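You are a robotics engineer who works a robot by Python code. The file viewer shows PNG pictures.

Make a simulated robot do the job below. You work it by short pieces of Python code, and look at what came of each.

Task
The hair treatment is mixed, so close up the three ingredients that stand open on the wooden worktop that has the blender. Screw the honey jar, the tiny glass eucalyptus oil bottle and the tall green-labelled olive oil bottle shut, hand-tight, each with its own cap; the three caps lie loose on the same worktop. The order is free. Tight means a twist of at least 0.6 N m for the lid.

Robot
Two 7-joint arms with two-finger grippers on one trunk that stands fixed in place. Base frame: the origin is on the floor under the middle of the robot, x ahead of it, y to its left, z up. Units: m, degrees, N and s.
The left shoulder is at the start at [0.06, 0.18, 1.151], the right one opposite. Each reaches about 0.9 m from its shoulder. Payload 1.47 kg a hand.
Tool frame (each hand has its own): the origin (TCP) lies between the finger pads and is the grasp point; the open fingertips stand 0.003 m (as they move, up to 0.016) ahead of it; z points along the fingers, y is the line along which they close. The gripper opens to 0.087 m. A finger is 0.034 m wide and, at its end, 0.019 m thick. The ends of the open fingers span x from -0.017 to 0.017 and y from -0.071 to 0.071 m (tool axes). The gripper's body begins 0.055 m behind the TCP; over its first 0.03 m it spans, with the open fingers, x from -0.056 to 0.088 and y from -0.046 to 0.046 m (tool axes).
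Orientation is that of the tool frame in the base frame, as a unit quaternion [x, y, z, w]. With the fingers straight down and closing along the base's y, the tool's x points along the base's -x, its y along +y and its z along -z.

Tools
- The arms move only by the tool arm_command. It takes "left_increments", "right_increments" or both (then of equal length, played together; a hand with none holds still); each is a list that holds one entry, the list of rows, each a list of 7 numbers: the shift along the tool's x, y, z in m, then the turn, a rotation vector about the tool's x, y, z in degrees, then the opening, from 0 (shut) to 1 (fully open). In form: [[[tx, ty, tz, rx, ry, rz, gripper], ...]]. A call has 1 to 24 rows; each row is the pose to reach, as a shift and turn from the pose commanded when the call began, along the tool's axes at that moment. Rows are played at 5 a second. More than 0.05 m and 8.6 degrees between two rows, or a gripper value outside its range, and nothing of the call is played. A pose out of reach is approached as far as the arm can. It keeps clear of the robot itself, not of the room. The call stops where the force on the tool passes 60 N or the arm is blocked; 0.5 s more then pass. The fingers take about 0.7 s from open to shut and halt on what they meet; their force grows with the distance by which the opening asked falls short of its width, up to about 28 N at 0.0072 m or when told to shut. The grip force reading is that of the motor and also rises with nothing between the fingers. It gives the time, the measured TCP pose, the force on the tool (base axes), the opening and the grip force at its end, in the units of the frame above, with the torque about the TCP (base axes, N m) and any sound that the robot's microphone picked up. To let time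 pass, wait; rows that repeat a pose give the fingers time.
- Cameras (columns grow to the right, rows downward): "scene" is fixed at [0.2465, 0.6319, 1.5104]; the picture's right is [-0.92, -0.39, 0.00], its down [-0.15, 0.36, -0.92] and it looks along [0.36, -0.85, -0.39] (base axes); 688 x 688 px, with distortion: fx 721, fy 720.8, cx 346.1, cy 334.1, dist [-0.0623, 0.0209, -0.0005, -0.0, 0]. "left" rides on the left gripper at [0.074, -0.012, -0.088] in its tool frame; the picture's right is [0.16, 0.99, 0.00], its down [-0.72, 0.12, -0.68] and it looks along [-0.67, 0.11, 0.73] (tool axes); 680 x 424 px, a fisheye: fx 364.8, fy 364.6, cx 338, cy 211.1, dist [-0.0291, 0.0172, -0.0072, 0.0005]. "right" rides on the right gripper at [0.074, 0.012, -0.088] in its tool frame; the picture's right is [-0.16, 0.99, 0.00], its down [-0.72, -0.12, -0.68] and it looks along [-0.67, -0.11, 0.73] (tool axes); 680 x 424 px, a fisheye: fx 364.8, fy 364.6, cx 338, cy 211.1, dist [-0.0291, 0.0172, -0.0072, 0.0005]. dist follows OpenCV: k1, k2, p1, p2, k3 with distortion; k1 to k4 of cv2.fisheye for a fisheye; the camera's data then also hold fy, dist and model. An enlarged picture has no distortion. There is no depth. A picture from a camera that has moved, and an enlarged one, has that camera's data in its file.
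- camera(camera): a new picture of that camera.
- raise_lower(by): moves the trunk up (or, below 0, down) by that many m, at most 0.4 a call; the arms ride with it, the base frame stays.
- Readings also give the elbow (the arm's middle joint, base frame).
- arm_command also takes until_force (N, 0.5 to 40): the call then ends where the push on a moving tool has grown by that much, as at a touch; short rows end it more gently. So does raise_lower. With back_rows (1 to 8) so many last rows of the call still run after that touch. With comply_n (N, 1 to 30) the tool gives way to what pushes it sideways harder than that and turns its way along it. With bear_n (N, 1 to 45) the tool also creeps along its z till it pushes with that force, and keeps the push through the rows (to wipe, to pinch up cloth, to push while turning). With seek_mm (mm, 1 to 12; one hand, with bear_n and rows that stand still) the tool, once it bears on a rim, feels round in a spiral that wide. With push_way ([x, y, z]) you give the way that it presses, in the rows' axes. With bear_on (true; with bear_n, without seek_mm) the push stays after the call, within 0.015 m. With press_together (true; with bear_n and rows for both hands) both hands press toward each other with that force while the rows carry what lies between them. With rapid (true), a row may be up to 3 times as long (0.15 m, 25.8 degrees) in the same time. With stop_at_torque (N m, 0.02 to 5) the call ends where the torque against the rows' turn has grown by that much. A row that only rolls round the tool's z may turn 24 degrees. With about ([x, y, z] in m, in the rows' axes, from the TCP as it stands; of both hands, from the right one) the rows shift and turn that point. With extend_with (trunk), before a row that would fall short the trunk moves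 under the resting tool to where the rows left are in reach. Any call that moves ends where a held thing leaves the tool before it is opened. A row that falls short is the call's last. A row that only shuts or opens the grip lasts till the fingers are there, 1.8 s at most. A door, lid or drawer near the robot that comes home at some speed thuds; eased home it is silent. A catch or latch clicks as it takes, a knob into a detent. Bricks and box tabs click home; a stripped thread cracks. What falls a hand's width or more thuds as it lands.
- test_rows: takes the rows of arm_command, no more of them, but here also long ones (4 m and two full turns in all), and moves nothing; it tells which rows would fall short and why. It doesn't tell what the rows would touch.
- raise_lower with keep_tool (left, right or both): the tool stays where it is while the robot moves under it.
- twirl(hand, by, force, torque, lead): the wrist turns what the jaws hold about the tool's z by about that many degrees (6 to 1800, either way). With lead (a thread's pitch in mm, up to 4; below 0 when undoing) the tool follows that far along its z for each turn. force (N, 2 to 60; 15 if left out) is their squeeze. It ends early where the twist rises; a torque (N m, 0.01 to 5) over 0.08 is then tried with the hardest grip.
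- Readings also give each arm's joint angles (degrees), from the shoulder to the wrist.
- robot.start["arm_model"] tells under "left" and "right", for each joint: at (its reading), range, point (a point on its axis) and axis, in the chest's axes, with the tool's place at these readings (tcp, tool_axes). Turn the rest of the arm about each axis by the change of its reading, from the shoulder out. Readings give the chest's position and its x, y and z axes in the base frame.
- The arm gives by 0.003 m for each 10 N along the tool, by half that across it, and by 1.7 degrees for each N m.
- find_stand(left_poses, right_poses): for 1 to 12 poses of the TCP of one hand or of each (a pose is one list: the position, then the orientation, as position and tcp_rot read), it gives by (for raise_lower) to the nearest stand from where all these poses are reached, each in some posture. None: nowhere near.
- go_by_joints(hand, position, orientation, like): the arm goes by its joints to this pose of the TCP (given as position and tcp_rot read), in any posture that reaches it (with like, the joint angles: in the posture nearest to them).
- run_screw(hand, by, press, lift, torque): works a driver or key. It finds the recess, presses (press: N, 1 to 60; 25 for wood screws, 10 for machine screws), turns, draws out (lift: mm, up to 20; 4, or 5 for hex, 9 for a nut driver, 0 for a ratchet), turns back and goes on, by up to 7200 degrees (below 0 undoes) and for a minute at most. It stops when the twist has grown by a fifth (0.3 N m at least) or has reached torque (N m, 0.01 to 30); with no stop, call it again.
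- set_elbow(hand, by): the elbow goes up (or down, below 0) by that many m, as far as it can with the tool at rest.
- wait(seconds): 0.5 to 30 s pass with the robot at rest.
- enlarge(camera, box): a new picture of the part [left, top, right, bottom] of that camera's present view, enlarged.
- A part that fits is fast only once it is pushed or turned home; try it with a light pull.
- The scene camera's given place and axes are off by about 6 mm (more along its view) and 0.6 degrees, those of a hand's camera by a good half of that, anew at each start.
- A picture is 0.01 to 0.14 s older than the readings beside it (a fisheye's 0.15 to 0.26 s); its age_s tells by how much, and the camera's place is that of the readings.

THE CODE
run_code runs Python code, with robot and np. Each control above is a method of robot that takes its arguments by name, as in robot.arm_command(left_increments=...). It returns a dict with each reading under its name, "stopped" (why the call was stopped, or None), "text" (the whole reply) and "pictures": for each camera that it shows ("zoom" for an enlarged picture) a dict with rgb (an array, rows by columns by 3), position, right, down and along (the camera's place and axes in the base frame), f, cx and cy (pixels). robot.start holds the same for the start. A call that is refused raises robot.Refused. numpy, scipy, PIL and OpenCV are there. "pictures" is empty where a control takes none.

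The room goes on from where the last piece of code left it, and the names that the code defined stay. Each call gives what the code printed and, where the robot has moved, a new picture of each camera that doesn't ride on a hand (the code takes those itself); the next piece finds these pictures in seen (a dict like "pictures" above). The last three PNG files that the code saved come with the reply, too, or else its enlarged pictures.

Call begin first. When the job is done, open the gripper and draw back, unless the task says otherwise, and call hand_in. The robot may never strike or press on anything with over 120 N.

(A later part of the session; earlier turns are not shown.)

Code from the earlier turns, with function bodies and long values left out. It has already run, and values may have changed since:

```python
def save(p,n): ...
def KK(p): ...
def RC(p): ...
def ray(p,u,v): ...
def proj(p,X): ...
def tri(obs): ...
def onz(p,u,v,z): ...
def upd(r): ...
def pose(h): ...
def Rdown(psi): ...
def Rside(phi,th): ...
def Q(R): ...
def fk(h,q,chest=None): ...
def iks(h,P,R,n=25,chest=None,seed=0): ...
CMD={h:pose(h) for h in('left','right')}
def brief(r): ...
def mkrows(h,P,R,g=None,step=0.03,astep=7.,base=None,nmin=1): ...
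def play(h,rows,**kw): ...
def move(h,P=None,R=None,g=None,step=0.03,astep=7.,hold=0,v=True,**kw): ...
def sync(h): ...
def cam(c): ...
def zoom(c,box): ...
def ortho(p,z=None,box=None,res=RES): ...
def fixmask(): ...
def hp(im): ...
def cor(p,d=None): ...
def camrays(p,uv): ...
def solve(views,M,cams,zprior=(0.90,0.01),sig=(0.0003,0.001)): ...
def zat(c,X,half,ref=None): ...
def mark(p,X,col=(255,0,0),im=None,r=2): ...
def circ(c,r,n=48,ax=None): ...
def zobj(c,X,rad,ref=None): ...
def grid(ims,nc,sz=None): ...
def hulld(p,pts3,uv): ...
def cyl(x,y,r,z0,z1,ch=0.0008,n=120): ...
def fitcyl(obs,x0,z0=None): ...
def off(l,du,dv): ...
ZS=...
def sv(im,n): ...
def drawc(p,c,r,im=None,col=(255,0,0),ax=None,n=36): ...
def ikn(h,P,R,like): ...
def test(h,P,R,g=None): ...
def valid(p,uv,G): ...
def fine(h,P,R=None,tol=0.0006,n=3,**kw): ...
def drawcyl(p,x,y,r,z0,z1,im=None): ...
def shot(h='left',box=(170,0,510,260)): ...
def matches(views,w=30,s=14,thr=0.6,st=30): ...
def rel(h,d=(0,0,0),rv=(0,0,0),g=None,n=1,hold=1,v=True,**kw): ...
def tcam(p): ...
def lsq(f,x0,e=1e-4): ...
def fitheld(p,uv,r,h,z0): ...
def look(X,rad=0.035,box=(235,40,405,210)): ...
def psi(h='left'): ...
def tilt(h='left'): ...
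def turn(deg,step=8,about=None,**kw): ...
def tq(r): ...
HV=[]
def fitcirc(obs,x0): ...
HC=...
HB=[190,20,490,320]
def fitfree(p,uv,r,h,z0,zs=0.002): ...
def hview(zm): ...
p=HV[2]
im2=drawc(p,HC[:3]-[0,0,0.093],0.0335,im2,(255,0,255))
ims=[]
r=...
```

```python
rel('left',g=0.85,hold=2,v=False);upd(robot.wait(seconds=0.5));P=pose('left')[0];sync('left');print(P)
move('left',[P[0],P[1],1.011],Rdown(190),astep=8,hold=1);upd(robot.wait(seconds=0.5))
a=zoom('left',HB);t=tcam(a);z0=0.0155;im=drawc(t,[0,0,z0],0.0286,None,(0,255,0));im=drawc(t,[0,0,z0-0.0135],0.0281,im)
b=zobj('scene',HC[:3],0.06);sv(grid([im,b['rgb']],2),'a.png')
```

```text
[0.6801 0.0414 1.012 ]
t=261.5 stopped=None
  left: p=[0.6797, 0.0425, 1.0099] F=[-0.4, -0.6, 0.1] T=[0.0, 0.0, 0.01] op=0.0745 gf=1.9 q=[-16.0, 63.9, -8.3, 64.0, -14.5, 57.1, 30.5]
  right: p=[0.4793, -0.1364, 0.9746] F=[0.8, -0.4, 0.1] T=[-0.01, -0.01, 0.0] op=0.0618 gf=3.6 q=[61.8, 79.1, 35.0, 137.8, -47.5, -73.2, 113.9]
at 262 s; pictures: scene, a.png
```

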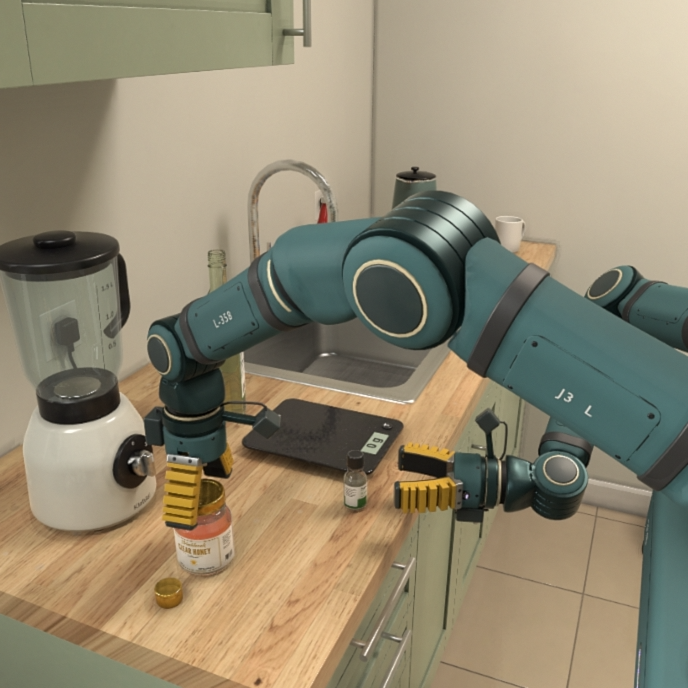

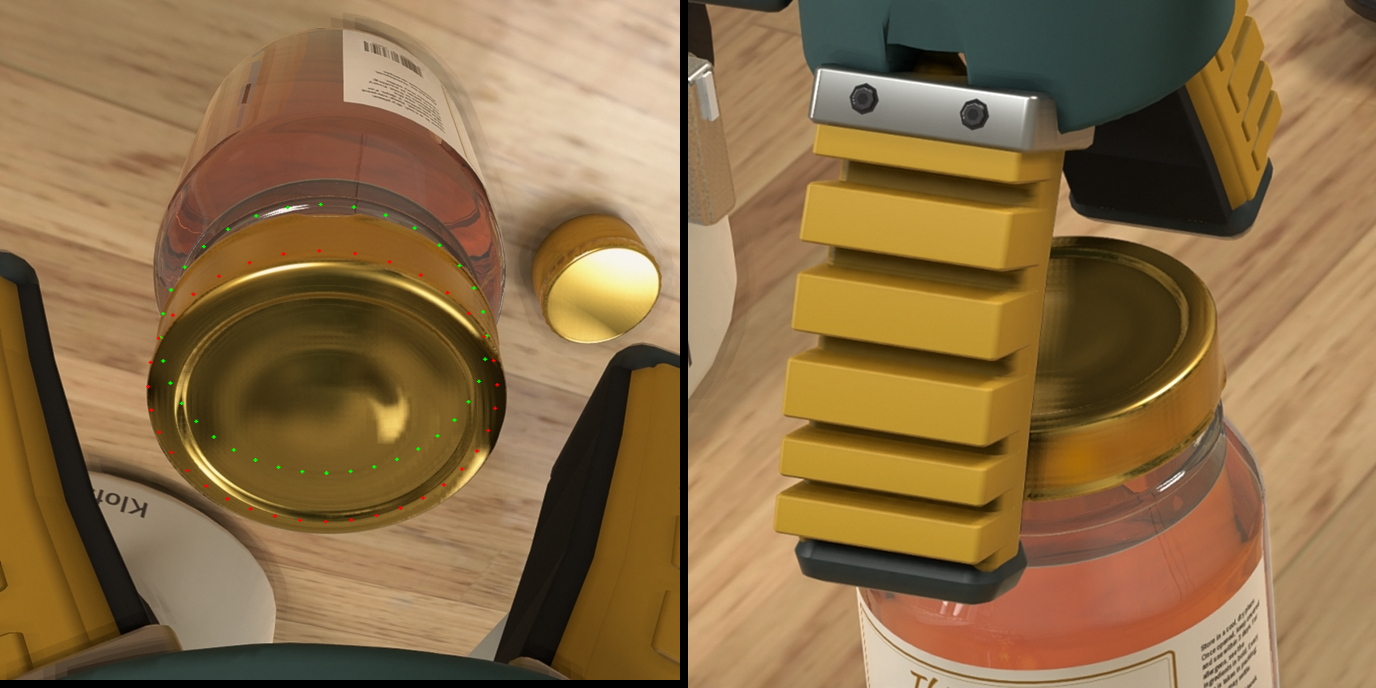

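```python
uv=[(147,395),(165,320),(225,243),(322,213),(420,233),(485,310),(507,395),(460,487),(330,533),(200,487)]
cf=fitfree(a,uv,0.0286,0.014,0.014)
rel('left',(cf[0],cf[1],cf[2]-0.0148),v=False)
rel('left',g=0.70,hold=1,v=False);rel('left',g=0.50,hold=2)
ims=[]
for d in(45,30,30,25):
    r=turn(d,bear_n=8,stop_at_torque=0.12)
    ims.append(zobj('scene',[0.684,0.039,0.955],0.075)['rgb'])
    if r['stopped'] or r['left_torque'][2]>0.11: break
sv(grid(ims,2),'a.png')
```

```text
free [ 0.0664  0.8551 12.8179] rms 1.1926514214985529
t=264.8 stopped=None
  left: p=[0.6798, 0.0437, 1.0108] F=[0.4, -0.8, 1.0] T=[-0.01, 0.0, -0.01] op=0.0533 gf=24.2 q=[-16.0, 63.6, -8.3, 64.1, -14.5, 57.3, 30.2]
  right: p=[0.4793, -0.1366, 0.9746] F=[0.0, 0.1, 0.4] T=[-0.01, 0.0, 0.0] op=0.0618 gf=3.5 q=[61.8, 79.1, 35.0, 137.8, -47.5, -73.2, 113.9]
t=267.3 stopped=None
  left: p=[0.679, 0.0415, 1.0112] F=[0.2, 0.8, 7.6] T=[0.01, 0.06, 0.04] op=0.0546 gf=26.2 q=[-11.5, 63.4, 0.6, 64.2, -23.9, 58.5, -9.3]
  right: p=[0.4789, -0.1365, 0.9748] F=[0.2, 0.4, -0.3] T=[0.0, 0.0, 0.02] op=0.0618 gf=3.3 q=[61.8, 79.1, 35.0, 137.8, -47.5, -73.2, 113.9]
  turned 44.7 psi 145.3 tilt [ 0.58 -0.06]
t=268.7 stopped=None
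  left: p=[0.6789, 0.0419, 1.0109] F=[-0.2, -0.1, 7.2] T=[0.05, 0.12, 0.11] op=0.0546 gf=25.7 q=[-8.3, 63.5, 6.6, 64.3, -29.7, 59.7, -36.6]
  right: p=[0.4788, -0.1364, 0.9749] F=[0.4, 0.4, 0.1] T=[-0.01, 0.0, 0.02] op=0.0618 gf=2.8 q=[61.8, 79.1, 35.0, 137.8, -47.5, -73.2, 113.9]
  turned 30.1 psi 115.2 tilt [ 0.55 -0.21]
t=270.0 stopped=None
  left: p=[0.6793, 0.0414, 1.0108] F=[0.9, -0.8, 7.9] T=[0.05, 0.05, 0.12] op=0.0546 gf=27.0 q=[-5.6, 64.0, 12.1, 64.2, -35.2, 61.1, -63.9]
  right: p=[0.4789, -0.1365, 0.9748] F=[-0.6, 0.2, 0.0] T=[-0.01, 0.02, 0.0] op=0.0618 gf=3.2 q=[61.8, 79.1, 35.0, 137.8, -47.5, -73.2, 113.9]
  turned 30.1 psi 85.1 tilt [ 0.55 -0.43]
at 270 s; pictures: scene, a.png
```

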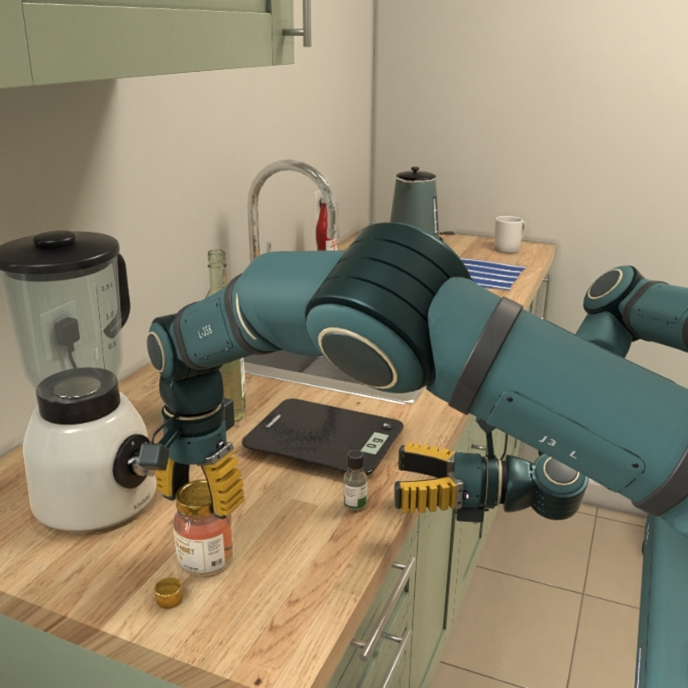

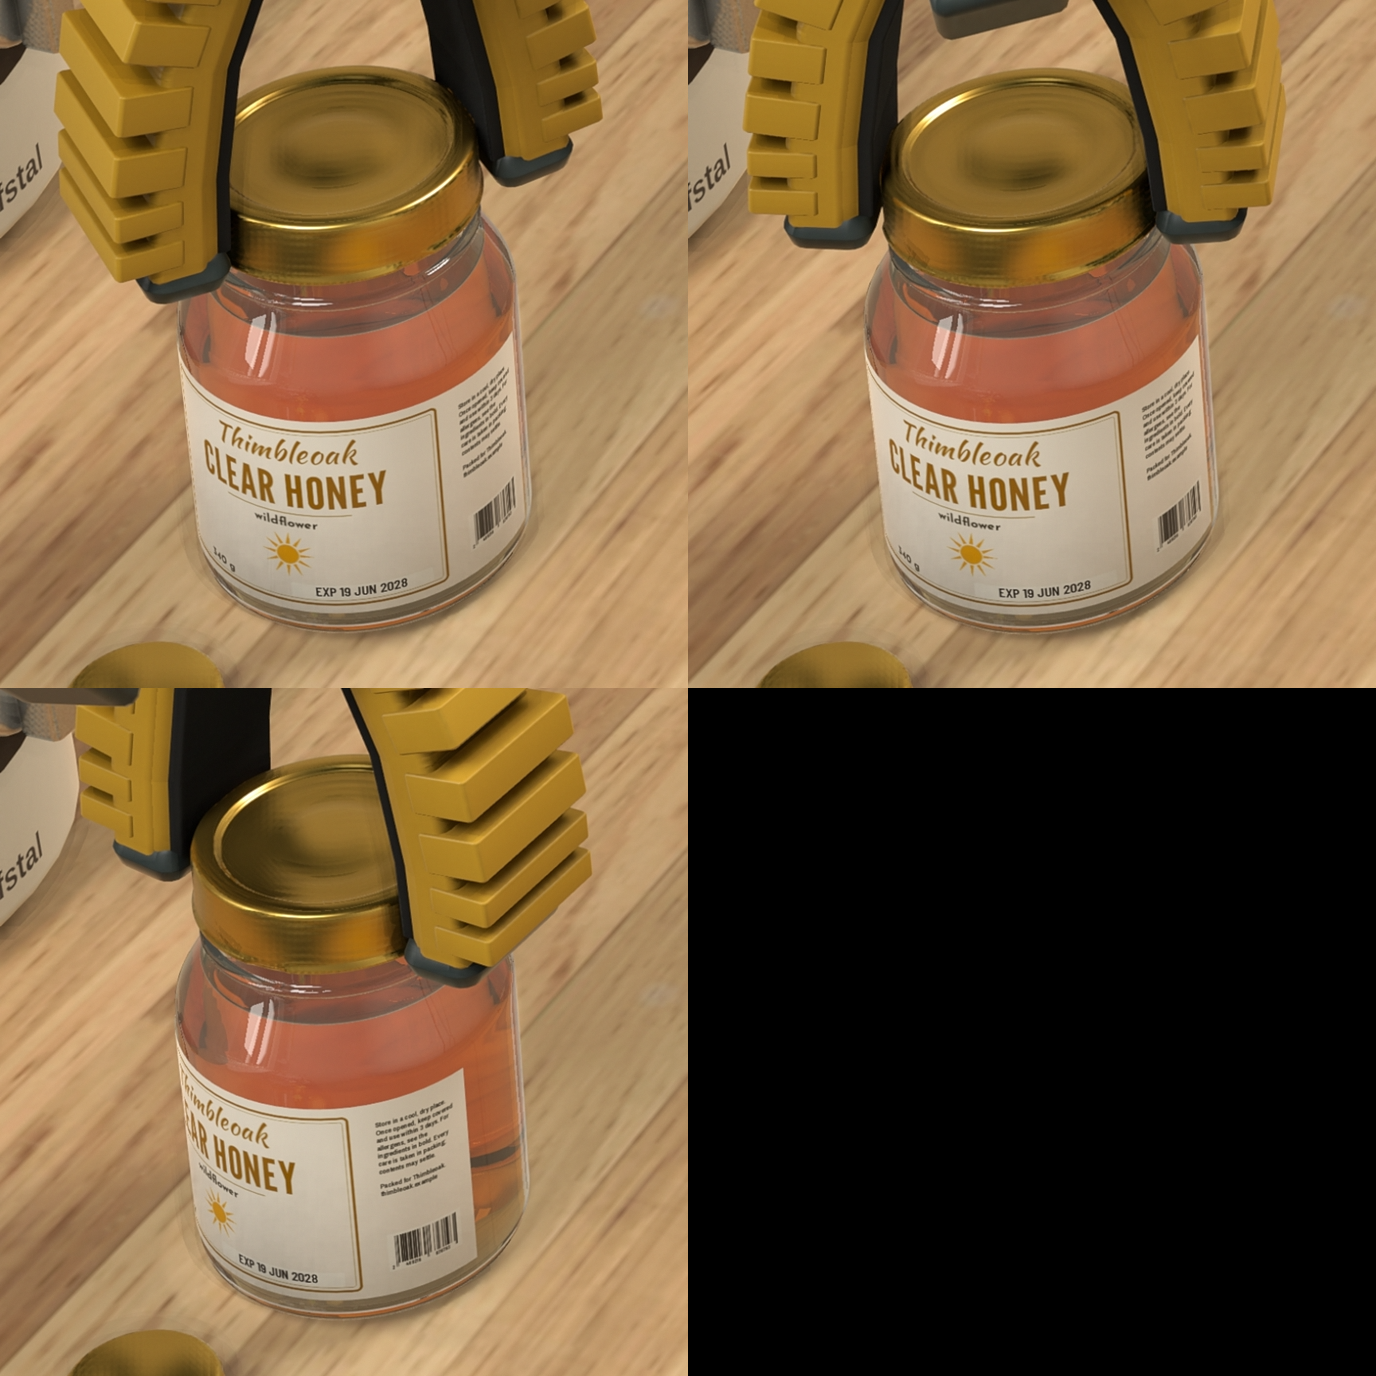

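```python
RH=Rside(15,3);ST_H=np.array([0.508,0.0]);PH=np.r_[ST_H,0.946]+RH[:,2]*0.010
sync('right')
print(test('right',[0.479,-0.01,0.975],RH))
move('right',[0.479,-0.01,0.975],RH,step=0.025,v=False,until_force=6)
move('right',PH,RH,g=1,step=0.01,until_force=5,hold=1)
rel('left',g=0.0,hold=1,v=False)
sync('left');P=CMD['left'][0]
move('left',[P[0],P[1],1.0195],Rdown(85),step=0.002,hold=1);r=upd(robot.wait(seconds=1));print(brief(r))
save(zobj('scene',[0.684,0.039,0.955],0.075),'a.png')
```

```text
every row is in reach
t=277.9 stopped=None
  left: p=[0.6791, 0.0415, 1.0109] F=[1.3, -1.6, 8.1] T=[0.05, 0.09, -0.02] op=0.0546 gf=26.9 q=[-5.5, 64.0, 12.1, 64.2, -35.3, 61.1, -64.1]
  right: p=[0.5172, 0.0025, 0.9476] F=[-1.3, -0.7, 0.5] T=[-0.01, 0.0, 0.01] op=0.0866 gf=0.1 q=[44.0, 97.2, 40.8, 125.1, -36.4, -80.1, 102.4]
t=280.3 stopped=None
  left: p=[0.6796, 0.0434, 1.013] F=[0.2, 0.3, -4.9] T=[0.01, 0.01, 0.03] op=0.0517 gf=26.3 q=[-5.7, 64.1, 12.1, 63.5, -34.8, 62.5, -64.1]
  right: p=[0.5179, 0.003, 0.9451] F=[-0.3, -0.8, 0.0] T=[-0.02, -0.01, 0.0] op=0.0866 gf=0.0 q=[43.9, 97.2, 40.8, 125.0, -36.4, -80.1, 102.5]
t=281.3 stopped=None
  left: p=[0.6797, 0.0434, 1.013] F=[0.8, 0.6, -4.9] T=[0.02, 0.03, 0.0] op=0.0517 gf=25.9 q=[-5.7, 64.1, 12.1, 63.5, -34.8, 62.5, -64.1]
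  right: p=[0.5179, 0.003, 0.945] F=[-0.1, -0.1, -0.3] T=[0.0, 0.02, 0.01] op=0.0866 gf=0.0 q=[43.9, 97.2, 40.8, 125.0, -36.4, -80.1, 102.5]
at 281 s; pictures: scene, a.png
```

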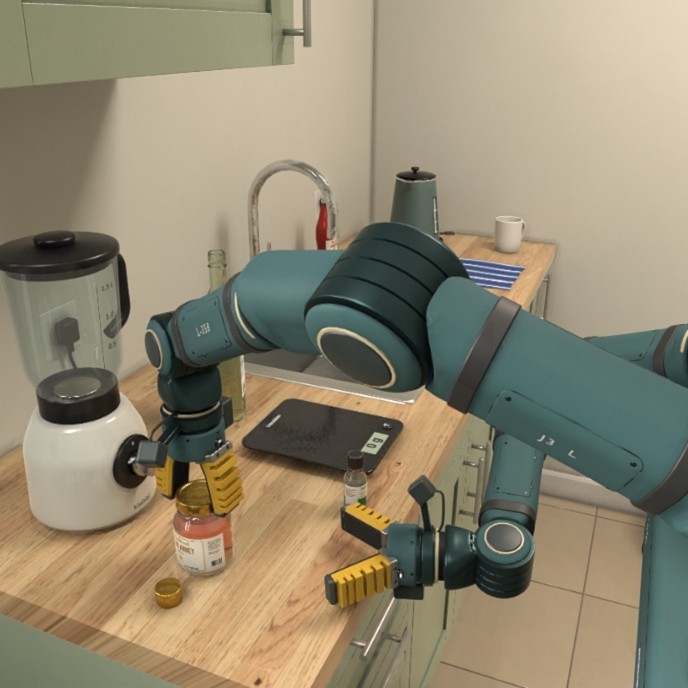

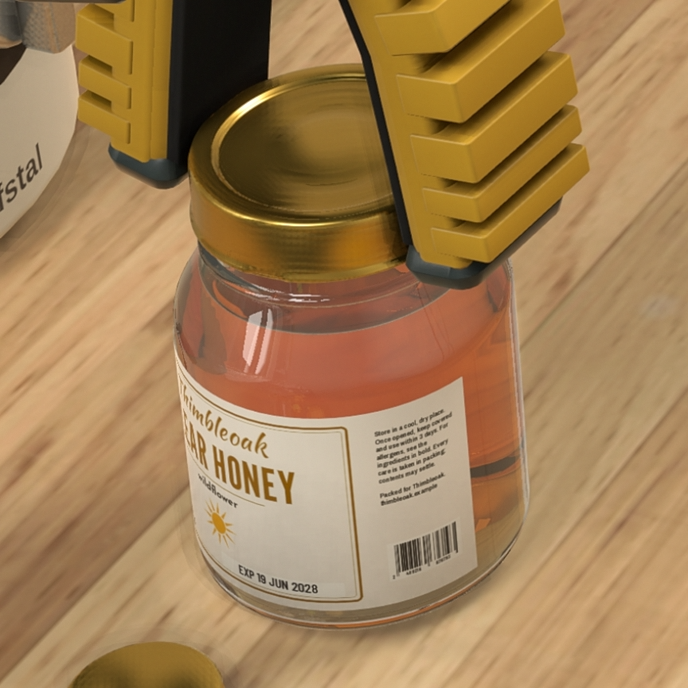

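```python
move('left',[0.6796,0.0434,1.019],step=0.003,hold=1)
r=move('left',np.r_[ST_H+RH[:2,2]*0.085,1.019],Rdown(50),step=0.012,astep=4,hold=1)
r=move('left',np.r_[ST_H+RH[:2,2]*0.02,1.019],Rdown(50),step=0.01,hold=1,until_force=4)
upd(robot.wait(seconds=0.5))
p=zoom('right',[140,0,540,400]);t=tcam(p);sv(mark(t,[[-0.03,0,0.01],[0,0,0.01],[0.03,0,0.01],[0.05,0,0.01]]),'a.png')
save(zobj('scene',[0.50,0.0,0.98],0.10),'b.png')
```

```text
t=282.1 stopped=None
  left: p=[0.6802, 0.0435, 1.0212] F=[0.2, -0.6, -4.2] T=[-0.03, 0.03, -0.01] op=0.0517 gf=25.9 q=[-5.9, 63.5, 12.2, 63.3, -34.6, 63.2, -64.3]
  right: p=[0.5179, 0.003, 0.945] F=[0.9, 0.5, -0.9] T=[-0.01, 0.02, -0.02] op=0.0866 gf=0.1 q=[43.9, 97.2, 40.8, 125.0, -36.4, -80.1, 102.5]
t=284.4 stopped=None
  left: p=[0.5904, 0.0217, 1.0209] F=[0.4, 0.2, -4.7] T=[-0.01, 0.0, -0.03] op=0.0517 gf=26.5 q=[-4.5, 53.5, 17.3, 88.9, -43.1, 53.5, -83.6]
  right: p=[0.5178, 0.003, 0.945] F=[-0.6, 0.4, -0.4] T=[-0.04, 0.02, 0.01] op=0.0866 gf=0.0 q=[43.9, 97.2, 40.8, 125.0, -36.4, -80.1, 102.5]
t=287.6 stopped=None
  left: p=[0.5275, 0.0052, 1.0209] F=[-0.3, 0.3, -4.9] T=[0.01, 0.01, -0.01] op=0.0517 gf=25.9 q=[-7.6, 48.4, 16.3, 102.2, -44.6, 47.4, -74.9]
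  right: p=[0.5179, 0.003, 0.9449] F=[-0.5, 0.1, -1.0] T=[0.02, 0.02, -0.03] op=0.0866 gf=0.1 q=[43.9, 97.2, 40.8, 125.0, -36.4, -80.1, 102.5]
at 288 s; pictures: scene, a.png, b.png
```

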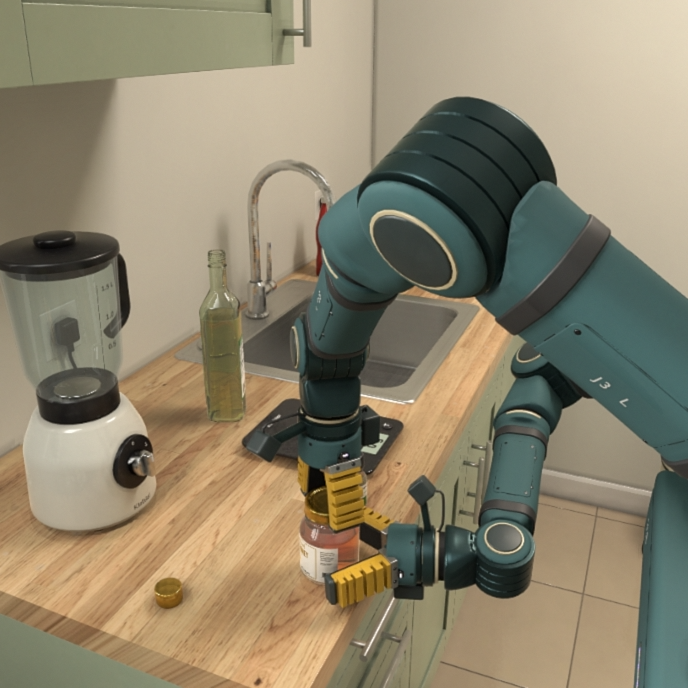

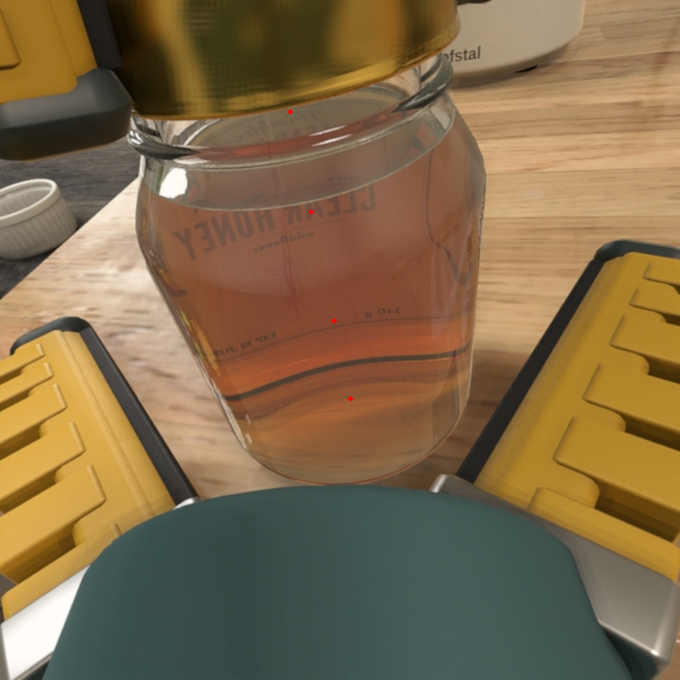

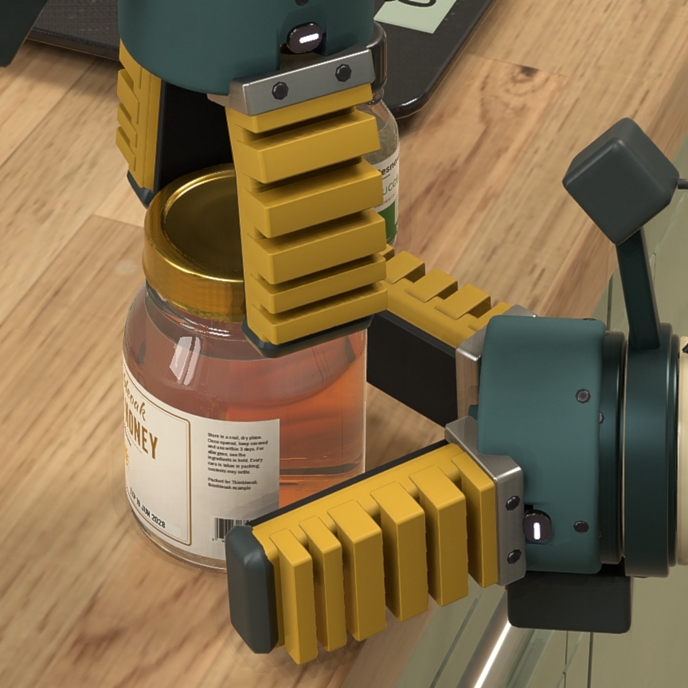

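```python
r=move('left',np.r_[ST_H,1.019],step=0.004,hold=1,until_force=4,v=False);print(r['stopped'])
rel('left',(0,0,0.007),n=3,hold=1,v=False)
for i in range(5):
    r=rel('left',(0,0,0.0012),hold=2,v=False);print(r['left_position'],r['left_wrist_force'])
    if r['left_wrist_force'][2]>-1.0: break
rel('right',g=0.78,hold=1);rel('right',g=0.6,hold=1);rel('right',g=0.0,hold=3)
HRB=[140,0,540,400]
save(zoom('right',HRB),'a.png');save(zobj('scene',[0.50,0.0,0.98],0.10),'b.png')
```

```text
None
[0.5073, -0.0008, 1.013] [0.7, 0.3, -3.8]
[0.5087, -0.0012, 1.0117] [0.6, 0.7, -3.0]
[0.5088, -0.0011, 1.0115] [0.4, 0.5, -0.8]
t=293.8 stopped=None
  left: p=[0.5084, -0.0013, 1.0114] F=[-2.2, -0.9, 1.4] T=[-0.09, 0.07, 0.09] op=0.0521 gf=27.4 q=[-8.9, 48.1, 15.5, 105.8, -45.6, 44.7, -71.5]
  right: p=[0.5183, 0.0028, 0.945] F=[1.7, -0.3, 0.1] T=[0.01, 0.0, -0.13] op=0.0753 gf=21.2 q=[43.9, 97.4, 40.9, 124.9, -36.3, -80.4, 102.3]
t=294.4 stopped=None
  left: p=[0.5085, -0.0013, 1.0114] F=[-2.5, -1.6, -0.6] T=[-0.12, 0.09, 0.17] op=0.0521 gf=28.3 q=[-8.9, 48.1, 15.5, 105.8, -45.6, 44.7, -71.6]
  right: p=[0.5183, 0.0028, 0.945] F=[2.7, 1.5, 0.2] T=[0.01, 0.0, -0.12] op=0.0753 gf=20.8 q=[43.9, 97.4, 40.9, 124.9, -36.2, -80.4, 102.2]
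t=295.4 stopped=None
  left: p=[0.5085, -0.0012, 1.0114] F=[-3.2, -1.4, 0.0] T=[-0.08, 0.08, 0.13] op=0.0521 gf=28.4 q=[-8.9, 48.1, 15.5, 105.8, -45.6, 44.7, -71.6]
  right: p=[0.5183, 0.0028, 0.945] F=[3.2, 0.2, -0.2] T=[0.0, 0.01, -0.12] op=0.0753 gf=20.6 q=[43.9, 97.4, 40.9, 124.9, -36.2, -80.4, 102.2]
at 295 s; pictures: scene, a.png, b.png
```

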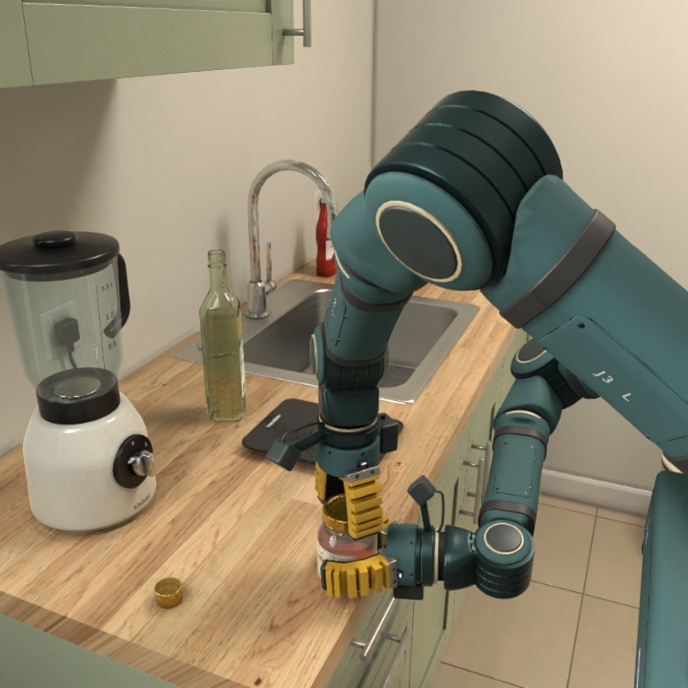

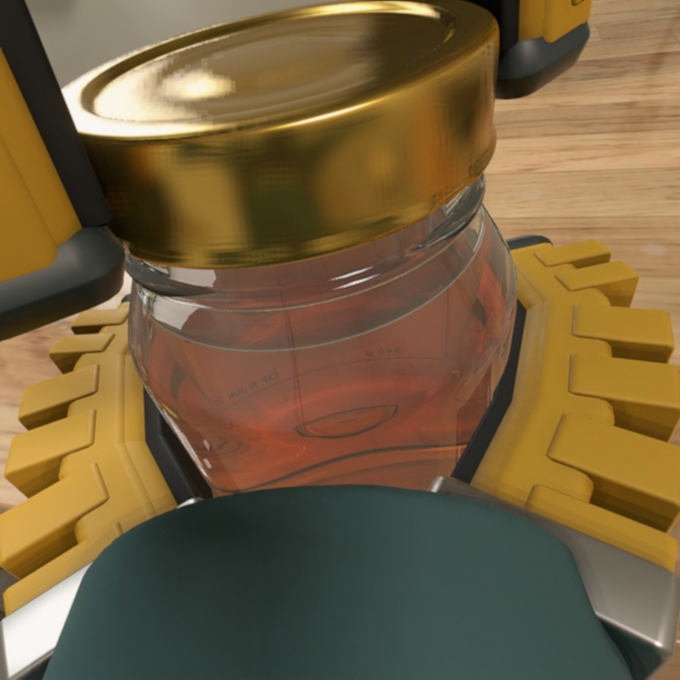

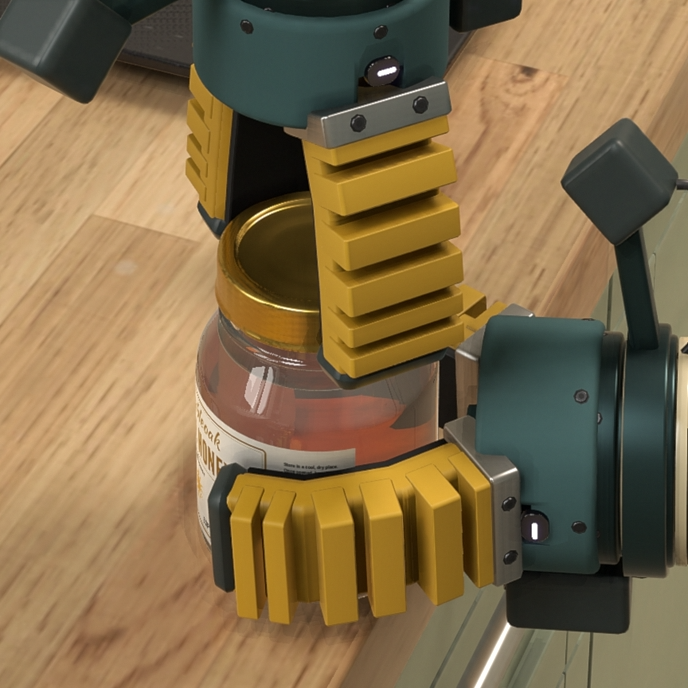

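```python
ims=[zoom('right',HRB)['rgb']]
for i in range(12):
    r=rel('left',rv=(0,0,3.5),hold=2,v=False);tq(r)
    if i%3==2: ims.append(zoom('right',HRB)['rgb'])
    if r['left_torque'][2]>0.85 or np.linalg.norm(r['left_wrist_force'])>15 or r['stopped']: break
r=upd(robot.wait(seconds=1));tq(r)
ims.append(zoom('right',HRB)['rgb'])
sv(grid(ims,3),'a.png');save(zobj('scene',[0.50,0.0,0.98],0.10),'b.png')
```

```text
47.4 None [-2.1, -0.7, 0.0] [-0.06, 0.03, 0.24] [-0.03, -0.03, -0.3] 0.0521 0.0753 20.7 []
43.7 None [-1.7, -1.1, 0.0] [-0.09, 0.12, 0.24] [0.03, -0.1, -0.27] 0.0521 0.0749 20.0 []
40.2 None [3.3, -1.4, -0.8] [-0.04, -0.05, 0.29] [0.1, -0.06, -0.28] 0.0521 0.0738 17.9 []
36.6 None [2.9, -0.7, -0.6] [-0.02, -0.13, 0.28] [0.01, 0.04, -0.27] 0.0521 0.0718 20.6 []
33.4 None [5.9, 0.3, -0.6] [-0.02, -0.19, 0.38] [-0.01, -0.11, -0.44] 0.0521 0.0708 18.3 []
29.8 None [6.6, 1.0, -0.4] [-0.04, -0.14, 0.45] [0.07, -0.16, -0.47] 0.0521 0.0699 23.5 []
26.8 None [5.3, 1.2, 1.8] [-0.06, -0.12, 0.69] [0.08, -0.07, -0.63] 0.0521 0.0699 23.0 []
23.7 None [5.6, -0.8, 1.8] [-0.06, -0.16, 0.78] [0.06, -0.03, -0.8] 0.0521 0.0699 23.5 []
19.9 None [5.7, -0.4, 1.9] [-0.07, -0.23, 0.69] [-0.04, -0.07, -0.6] 0.0521 0.0699 23.7 []
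16.2 None [3.8, 1.1, 1.6] [0.0, -0.16, 0.78] [-0.01, -0.05, -0.74] 0.0527 0.0707 23.6 []
13.3 None [3.7, -1.5, 2.6] [-0.04, -0.18, 0.82] [-0.08, 0.0, -0.81] 0.0526 0.0716 23.0 []
9.6 None [3.9, -0.4, 2.0] [0.01, -0.15, 0.78] [-0.17, 0.03, -0.69] 0.0529 0.0729 22.3 []
9.5 None [3.4, 0.3, 2.6] [0.04, -0.13, 0.72] [-0.09, 0.08, -0.7] 0.0529 0.0729 21.6 []
at 306 s; pictures: scene, a.png, b.png
```

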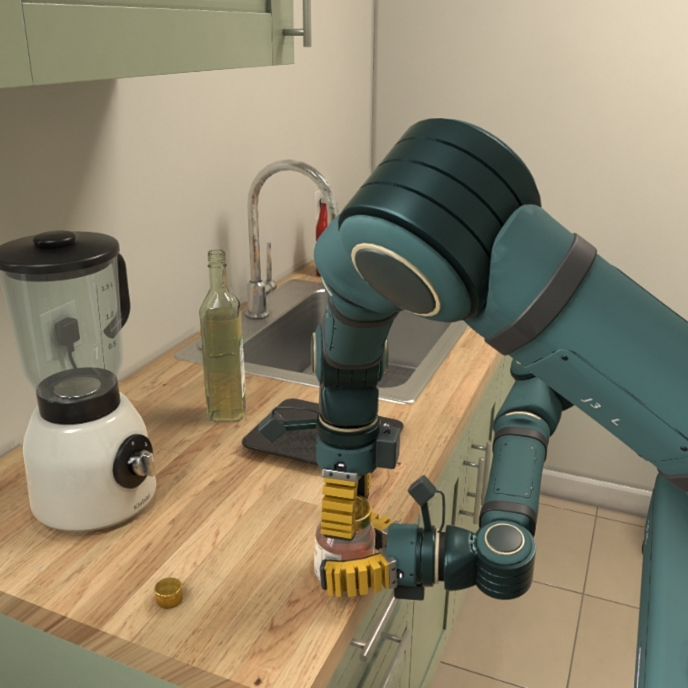

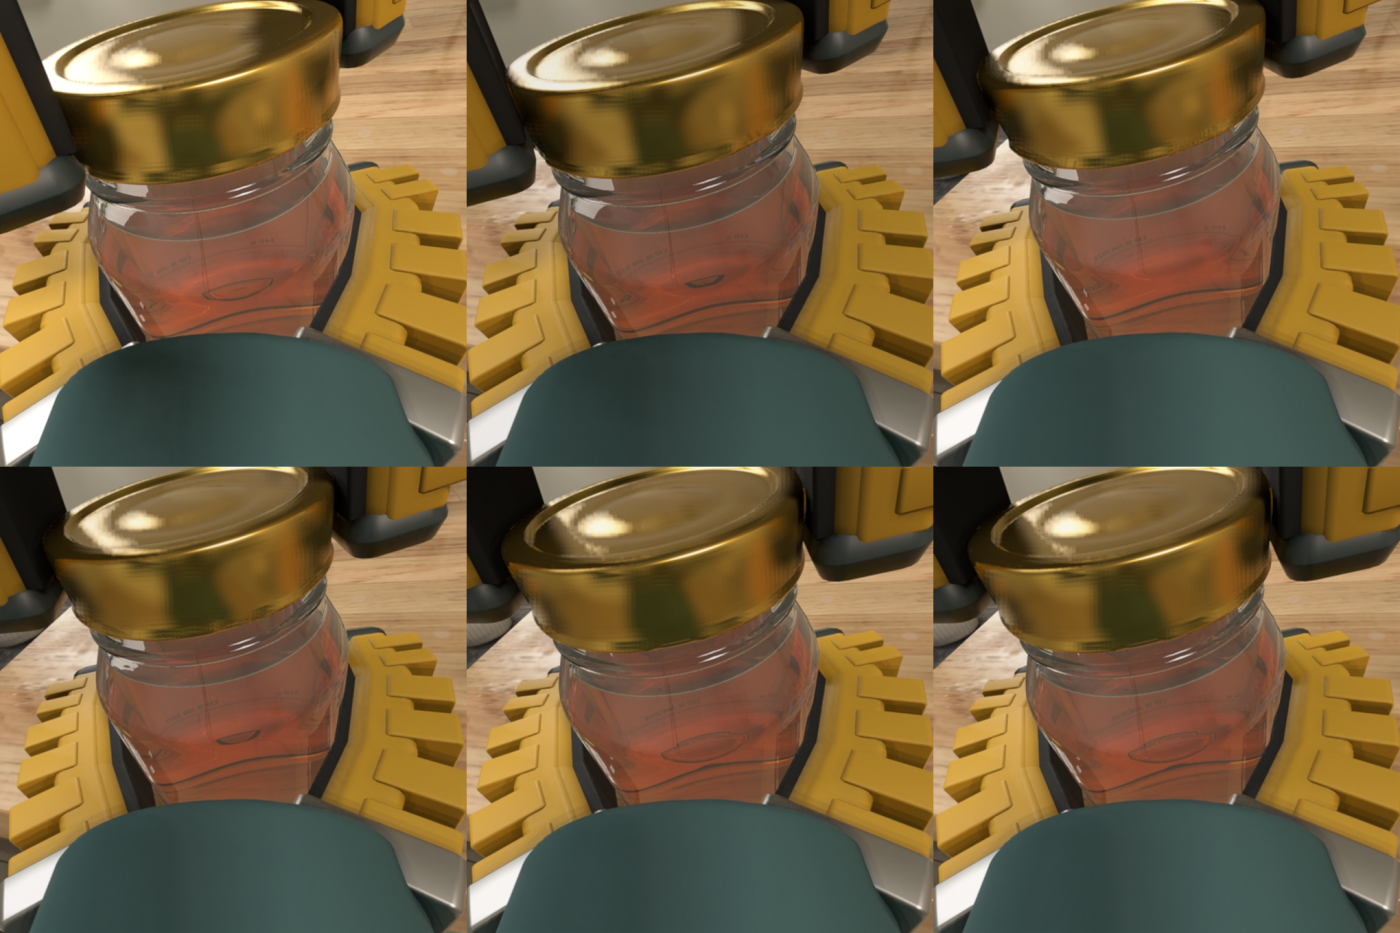

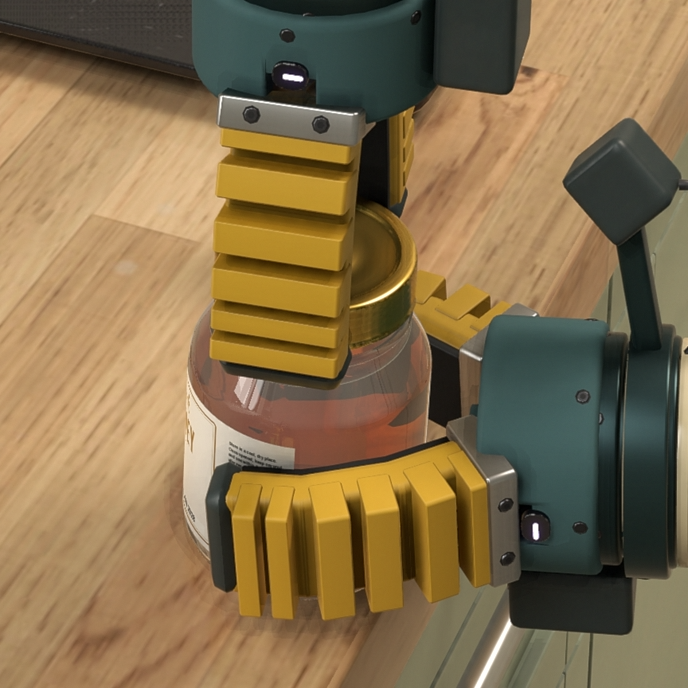

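```python
rel('left',rv=(0,0,-2.5),hold=1,v=False)
rel('right',g=1.0,hold=3);upd(robot.wait(seconds=0.5))
P,R=pose('left');print(P,CMD['left'][0]);ps=psi()
move('left',[CMD['left'][0][0],CMD['left'][0][1],1.02],Rdown(ps),step=0.003,hold=1)
move('left',np.r_[ST_H+RH[:2,2]*0.09,1.02],Rdown(ps),step=0.012,v=False)
r=move('left',[0.682,0.0425,1.02],Rdown(122),step=0.012,astep=7,hold=2)
sv(grid([ZS['honey']['rgb'],zobj('scene',[0.684,0.039,0.955],0.075)['rgb']],2),'a.png')
```

```text
t=308.0 stopped=None
  left: p=[0.5075, -0.0012, 1.012] F=[2.4, 2.2, 2.9] T=[0.04, -0.06, -0.04] op=0.0529 gf=29.2 q=[-2.9, 49.5, 23.3, 105.9, -52.3, 48.5, -107.1]
  right: p=[0.5192, 0.0025, 0.9463] F=[-0.1, -0.3, -0.5] T=[0.0, 0.01, -0.02] op=0.087 gf=0.0 q=[43.9, 97.3, 40.8, 124.9, -36.5, -80.2, 102.4]
[ 0.5075 -0.0012  1.012 ] [0.5094 0.0002 1.0125]
t=309.4 stopped=None
  left: p=[0.5079, 0.0004, 1.0167] F=[1.2, 0.0, -4.3] T=[0.02, -0.03, -0.01] op=0.0516 gf=25.8 q=[-2.9, 49.2, 23.8, 105.6, -51.7, 49.5, -108.0]
  right: p=[0.5193, 0.0024, 0.9464] F=[-0.3, -0.1, -0.2] T=[0.01, 0.0, 0.03] op=0.087 gf=0.1 q=[43.9, 97.3, 40.8, 125.0, -36.5, -80.3, 102.4]
t=315.6 stopped=None
  left: p=[0.6805, 0.042, 1.0207] F=[-1.1, -0.4, -5.5] T=[-0.05, 0.01, 0.0] op=0.0514 gf=25.0 q=[-9.7, 63.2, 4.8, 63.0, -27.4, 61.4, -31.6]
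  right: p=[0.5194, 0.0024, 0.9462] F=[-0.9, 0.4, 0.7] T=[-0.01, 0.0, 0.04] op=0.087 gf=0.1 q=[43.5, 96.9, 40.6, 125.0, -36.2, -80.7, 102.9]
at 316 s; pictures: scene, a.png
```

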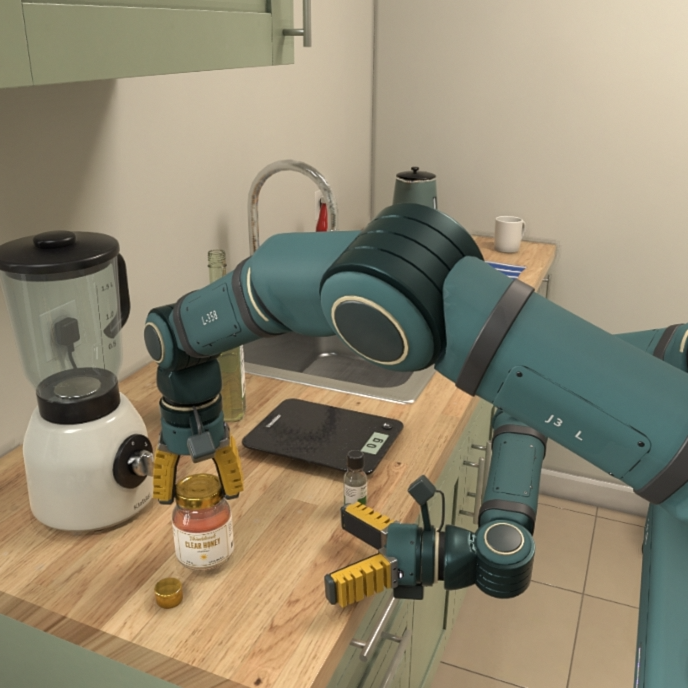

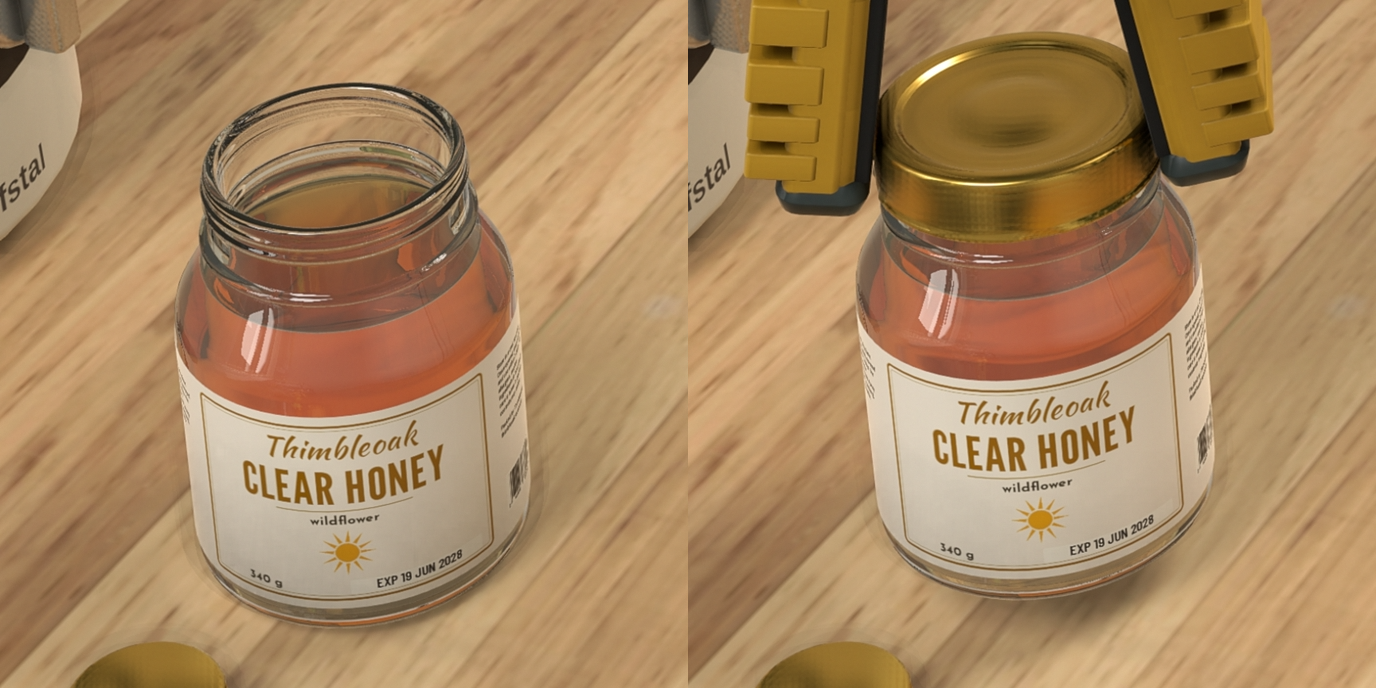

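```python
r=rel('left',(0,0,0.014),n=10,hold=0,until_force=5)
rel('left',g=0.68,hold=1,v=False);rel('left',g=0.9,hold=2)
P=CMD['left'][0];move('left',[P[0],P[1],1.08],step=0.015,v=False)
move('left',[0.52,0.16,1.15],Rdown(150),v=False)
sv(grid([ZS['honey']['rgb'],zobj('scene',[0.684,0.039,0.955],0.075)['rgb']],2),'a.png')
sync('right');move('right',[0.50,0.0,1.12],Rside(15,3),v=False)
r=move('right',[0.58,-0.28,1.14],Rside(0,0),hold=1);print(r['right_elbow']);upd(robot.wait(seconds=0.5))
OV=[cor(zoom('right',[140,0,540,260]))];save(OV[0],'b.png')
```

```text
t=317.9 stopped=stopped in row 9 (left hand): the force on the tool changed by as much as was asked; the commanded pose now lies on the row's line, as far along as the tool got
  left: p=[0.6804, 0.0413, 1.0126] F=[-0.3, 0.9, -2.4] T=[-0.05, -0.04, -0.01] op=0.0517 gf=26.6 q=[-9.5, 63.8, 4.7, 63.0, -27.5, 60.5, -31.6]
  right: p=[0.5192, 0.0024, 0.9463] F=[0.0, -0.4, 0.3] T=[0.0, 0.0, -0.05] op=0.087 gf=0.0 q=[43.5, 96.9, 40.6, 125.0, -36.2, -80.7, 102.9]
t=319.8 stopped=None
  left: p=[0.6805, 0.0413, 1.0126] F=[0.5, 0.6, 0.6] T=[-0.02, 0.0, 0.0] op=0.079 gf=1.6 q=[-9.6, 63.9, 4.6, 62.9, -27.4, 60.6, -31.1]
  right: p=[0.5191, 0.0024, 0.9464] F=[0.3, -0.8, 0.4] T=[0.02, 0.05, 0.0] op=0.087 gf=0.2 q=[43.5, 96.9, 40.6, 125.0, -36.2, -80.7, 102.9]
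t=327.8 stopped=None
  left: p=[0.5203, 0.1563, 1.1496] F=[1.1, 0.9, -0.2] T=[-0.01, 0.03, -0.01] op=0.079 gf=1.8 q=[-10.4, 24.6, -2.3, 105.7, -23.2, 55.0, -7.2]
  right: p=[0.5788, -0.2792, 1.1408] F=[0.2, -0.3, 0.8] T=[-0.01, -0.01, -0.01] op=0.087 gf=0.2 q=[77.7, 68.1, 73.3, 133.4, -14.6, -56.0, 102.9]
[0.1682, -0.5303, 1.2062]
at 328 s; pictures: scene, a.png, b.png
```

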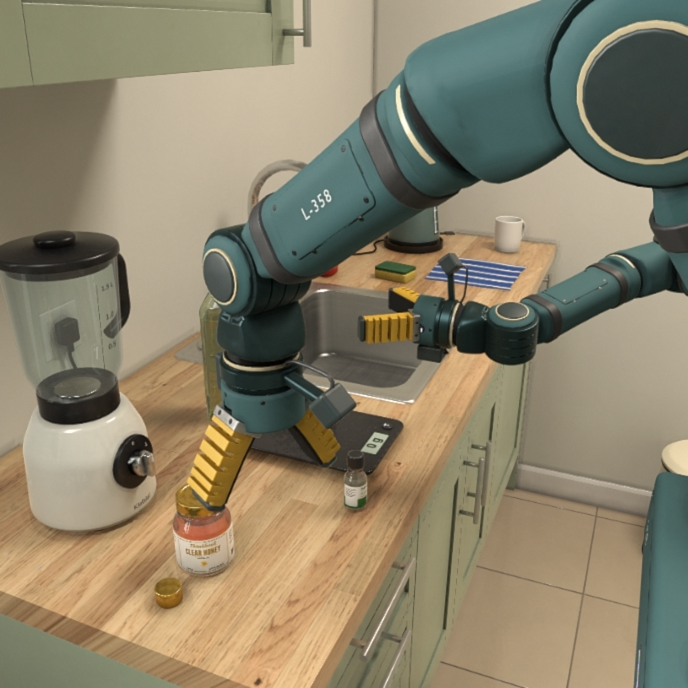

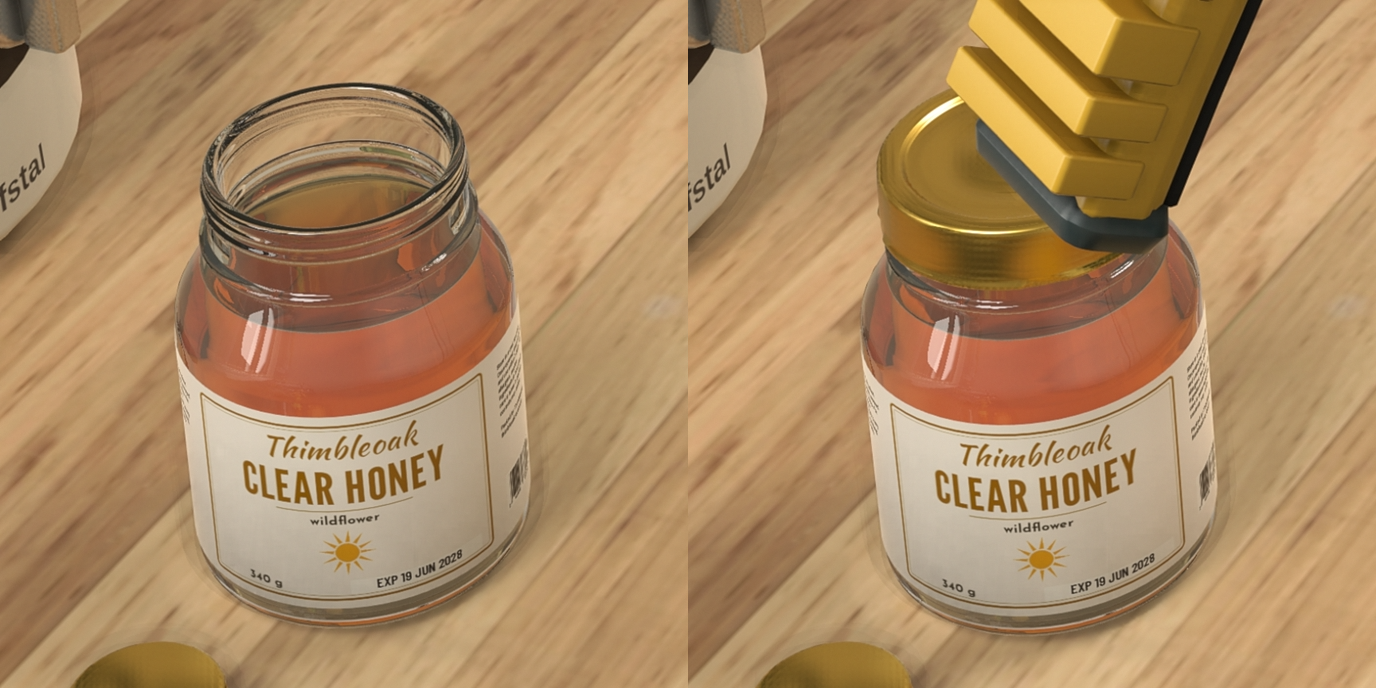

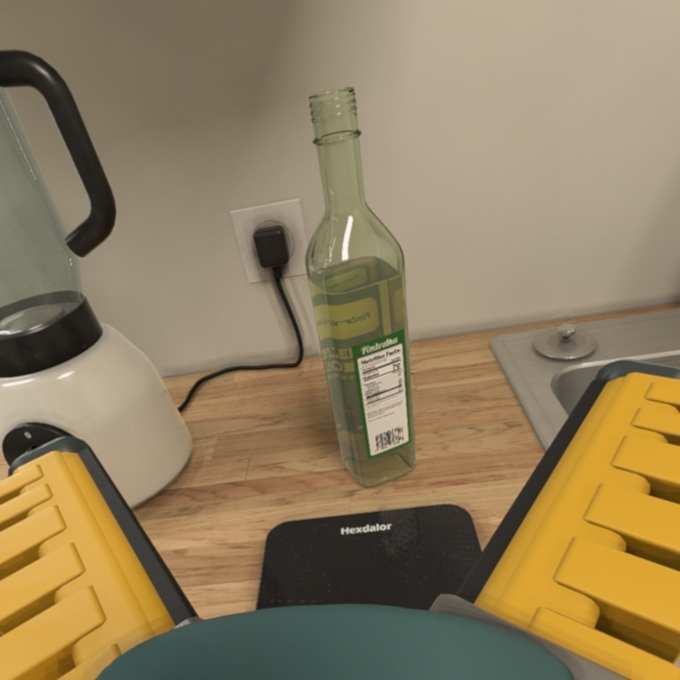

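```python
move('left',[0.50,0.20,1.32],Rdown(180),v=False)
r=move('right',[0.66,-0.36,1.10],Rside(20,3),hold=1);upd(robot.wait(seconds=0.5));print(r['right_elbow'])
OV.append(zobj('right',[0.866,-0.306,0.94],0.07));save(OV[1],'a.png')
OV.append(zobj('scene',[0.866,-0.306,0.93],0.06));save(OV[2],'b.png')
OV.append(cor(zoom('right',[140,0,540,260])));save(OV[3],'c.png')
```

```text
t=331.1 stopped=None
  left: p=[0.5014, 0.1989, 1.3192] F=[0.8, 0.4, 0.1] T=[-0.04, 0.0, 0.0] op=0.079 gf=1.2 q=[-15.7, 12.6, -5.1, 91.9, -18.7, 80.0, 15.1]
  right: p=[0.6595, -0.3594, 1.101] F=[-0.2, 0.4, 0.4] T=[0.02, 0.01, -0.02] op=0.087 gf=0.0 q=[80.1, 79.2, 80.3, 103.1, -29.1, -3.8, 109.3]
[0.1544, -0.5263, 1.1386]
at 332 s; pictures: scene, a.png, b.png, c.png
```

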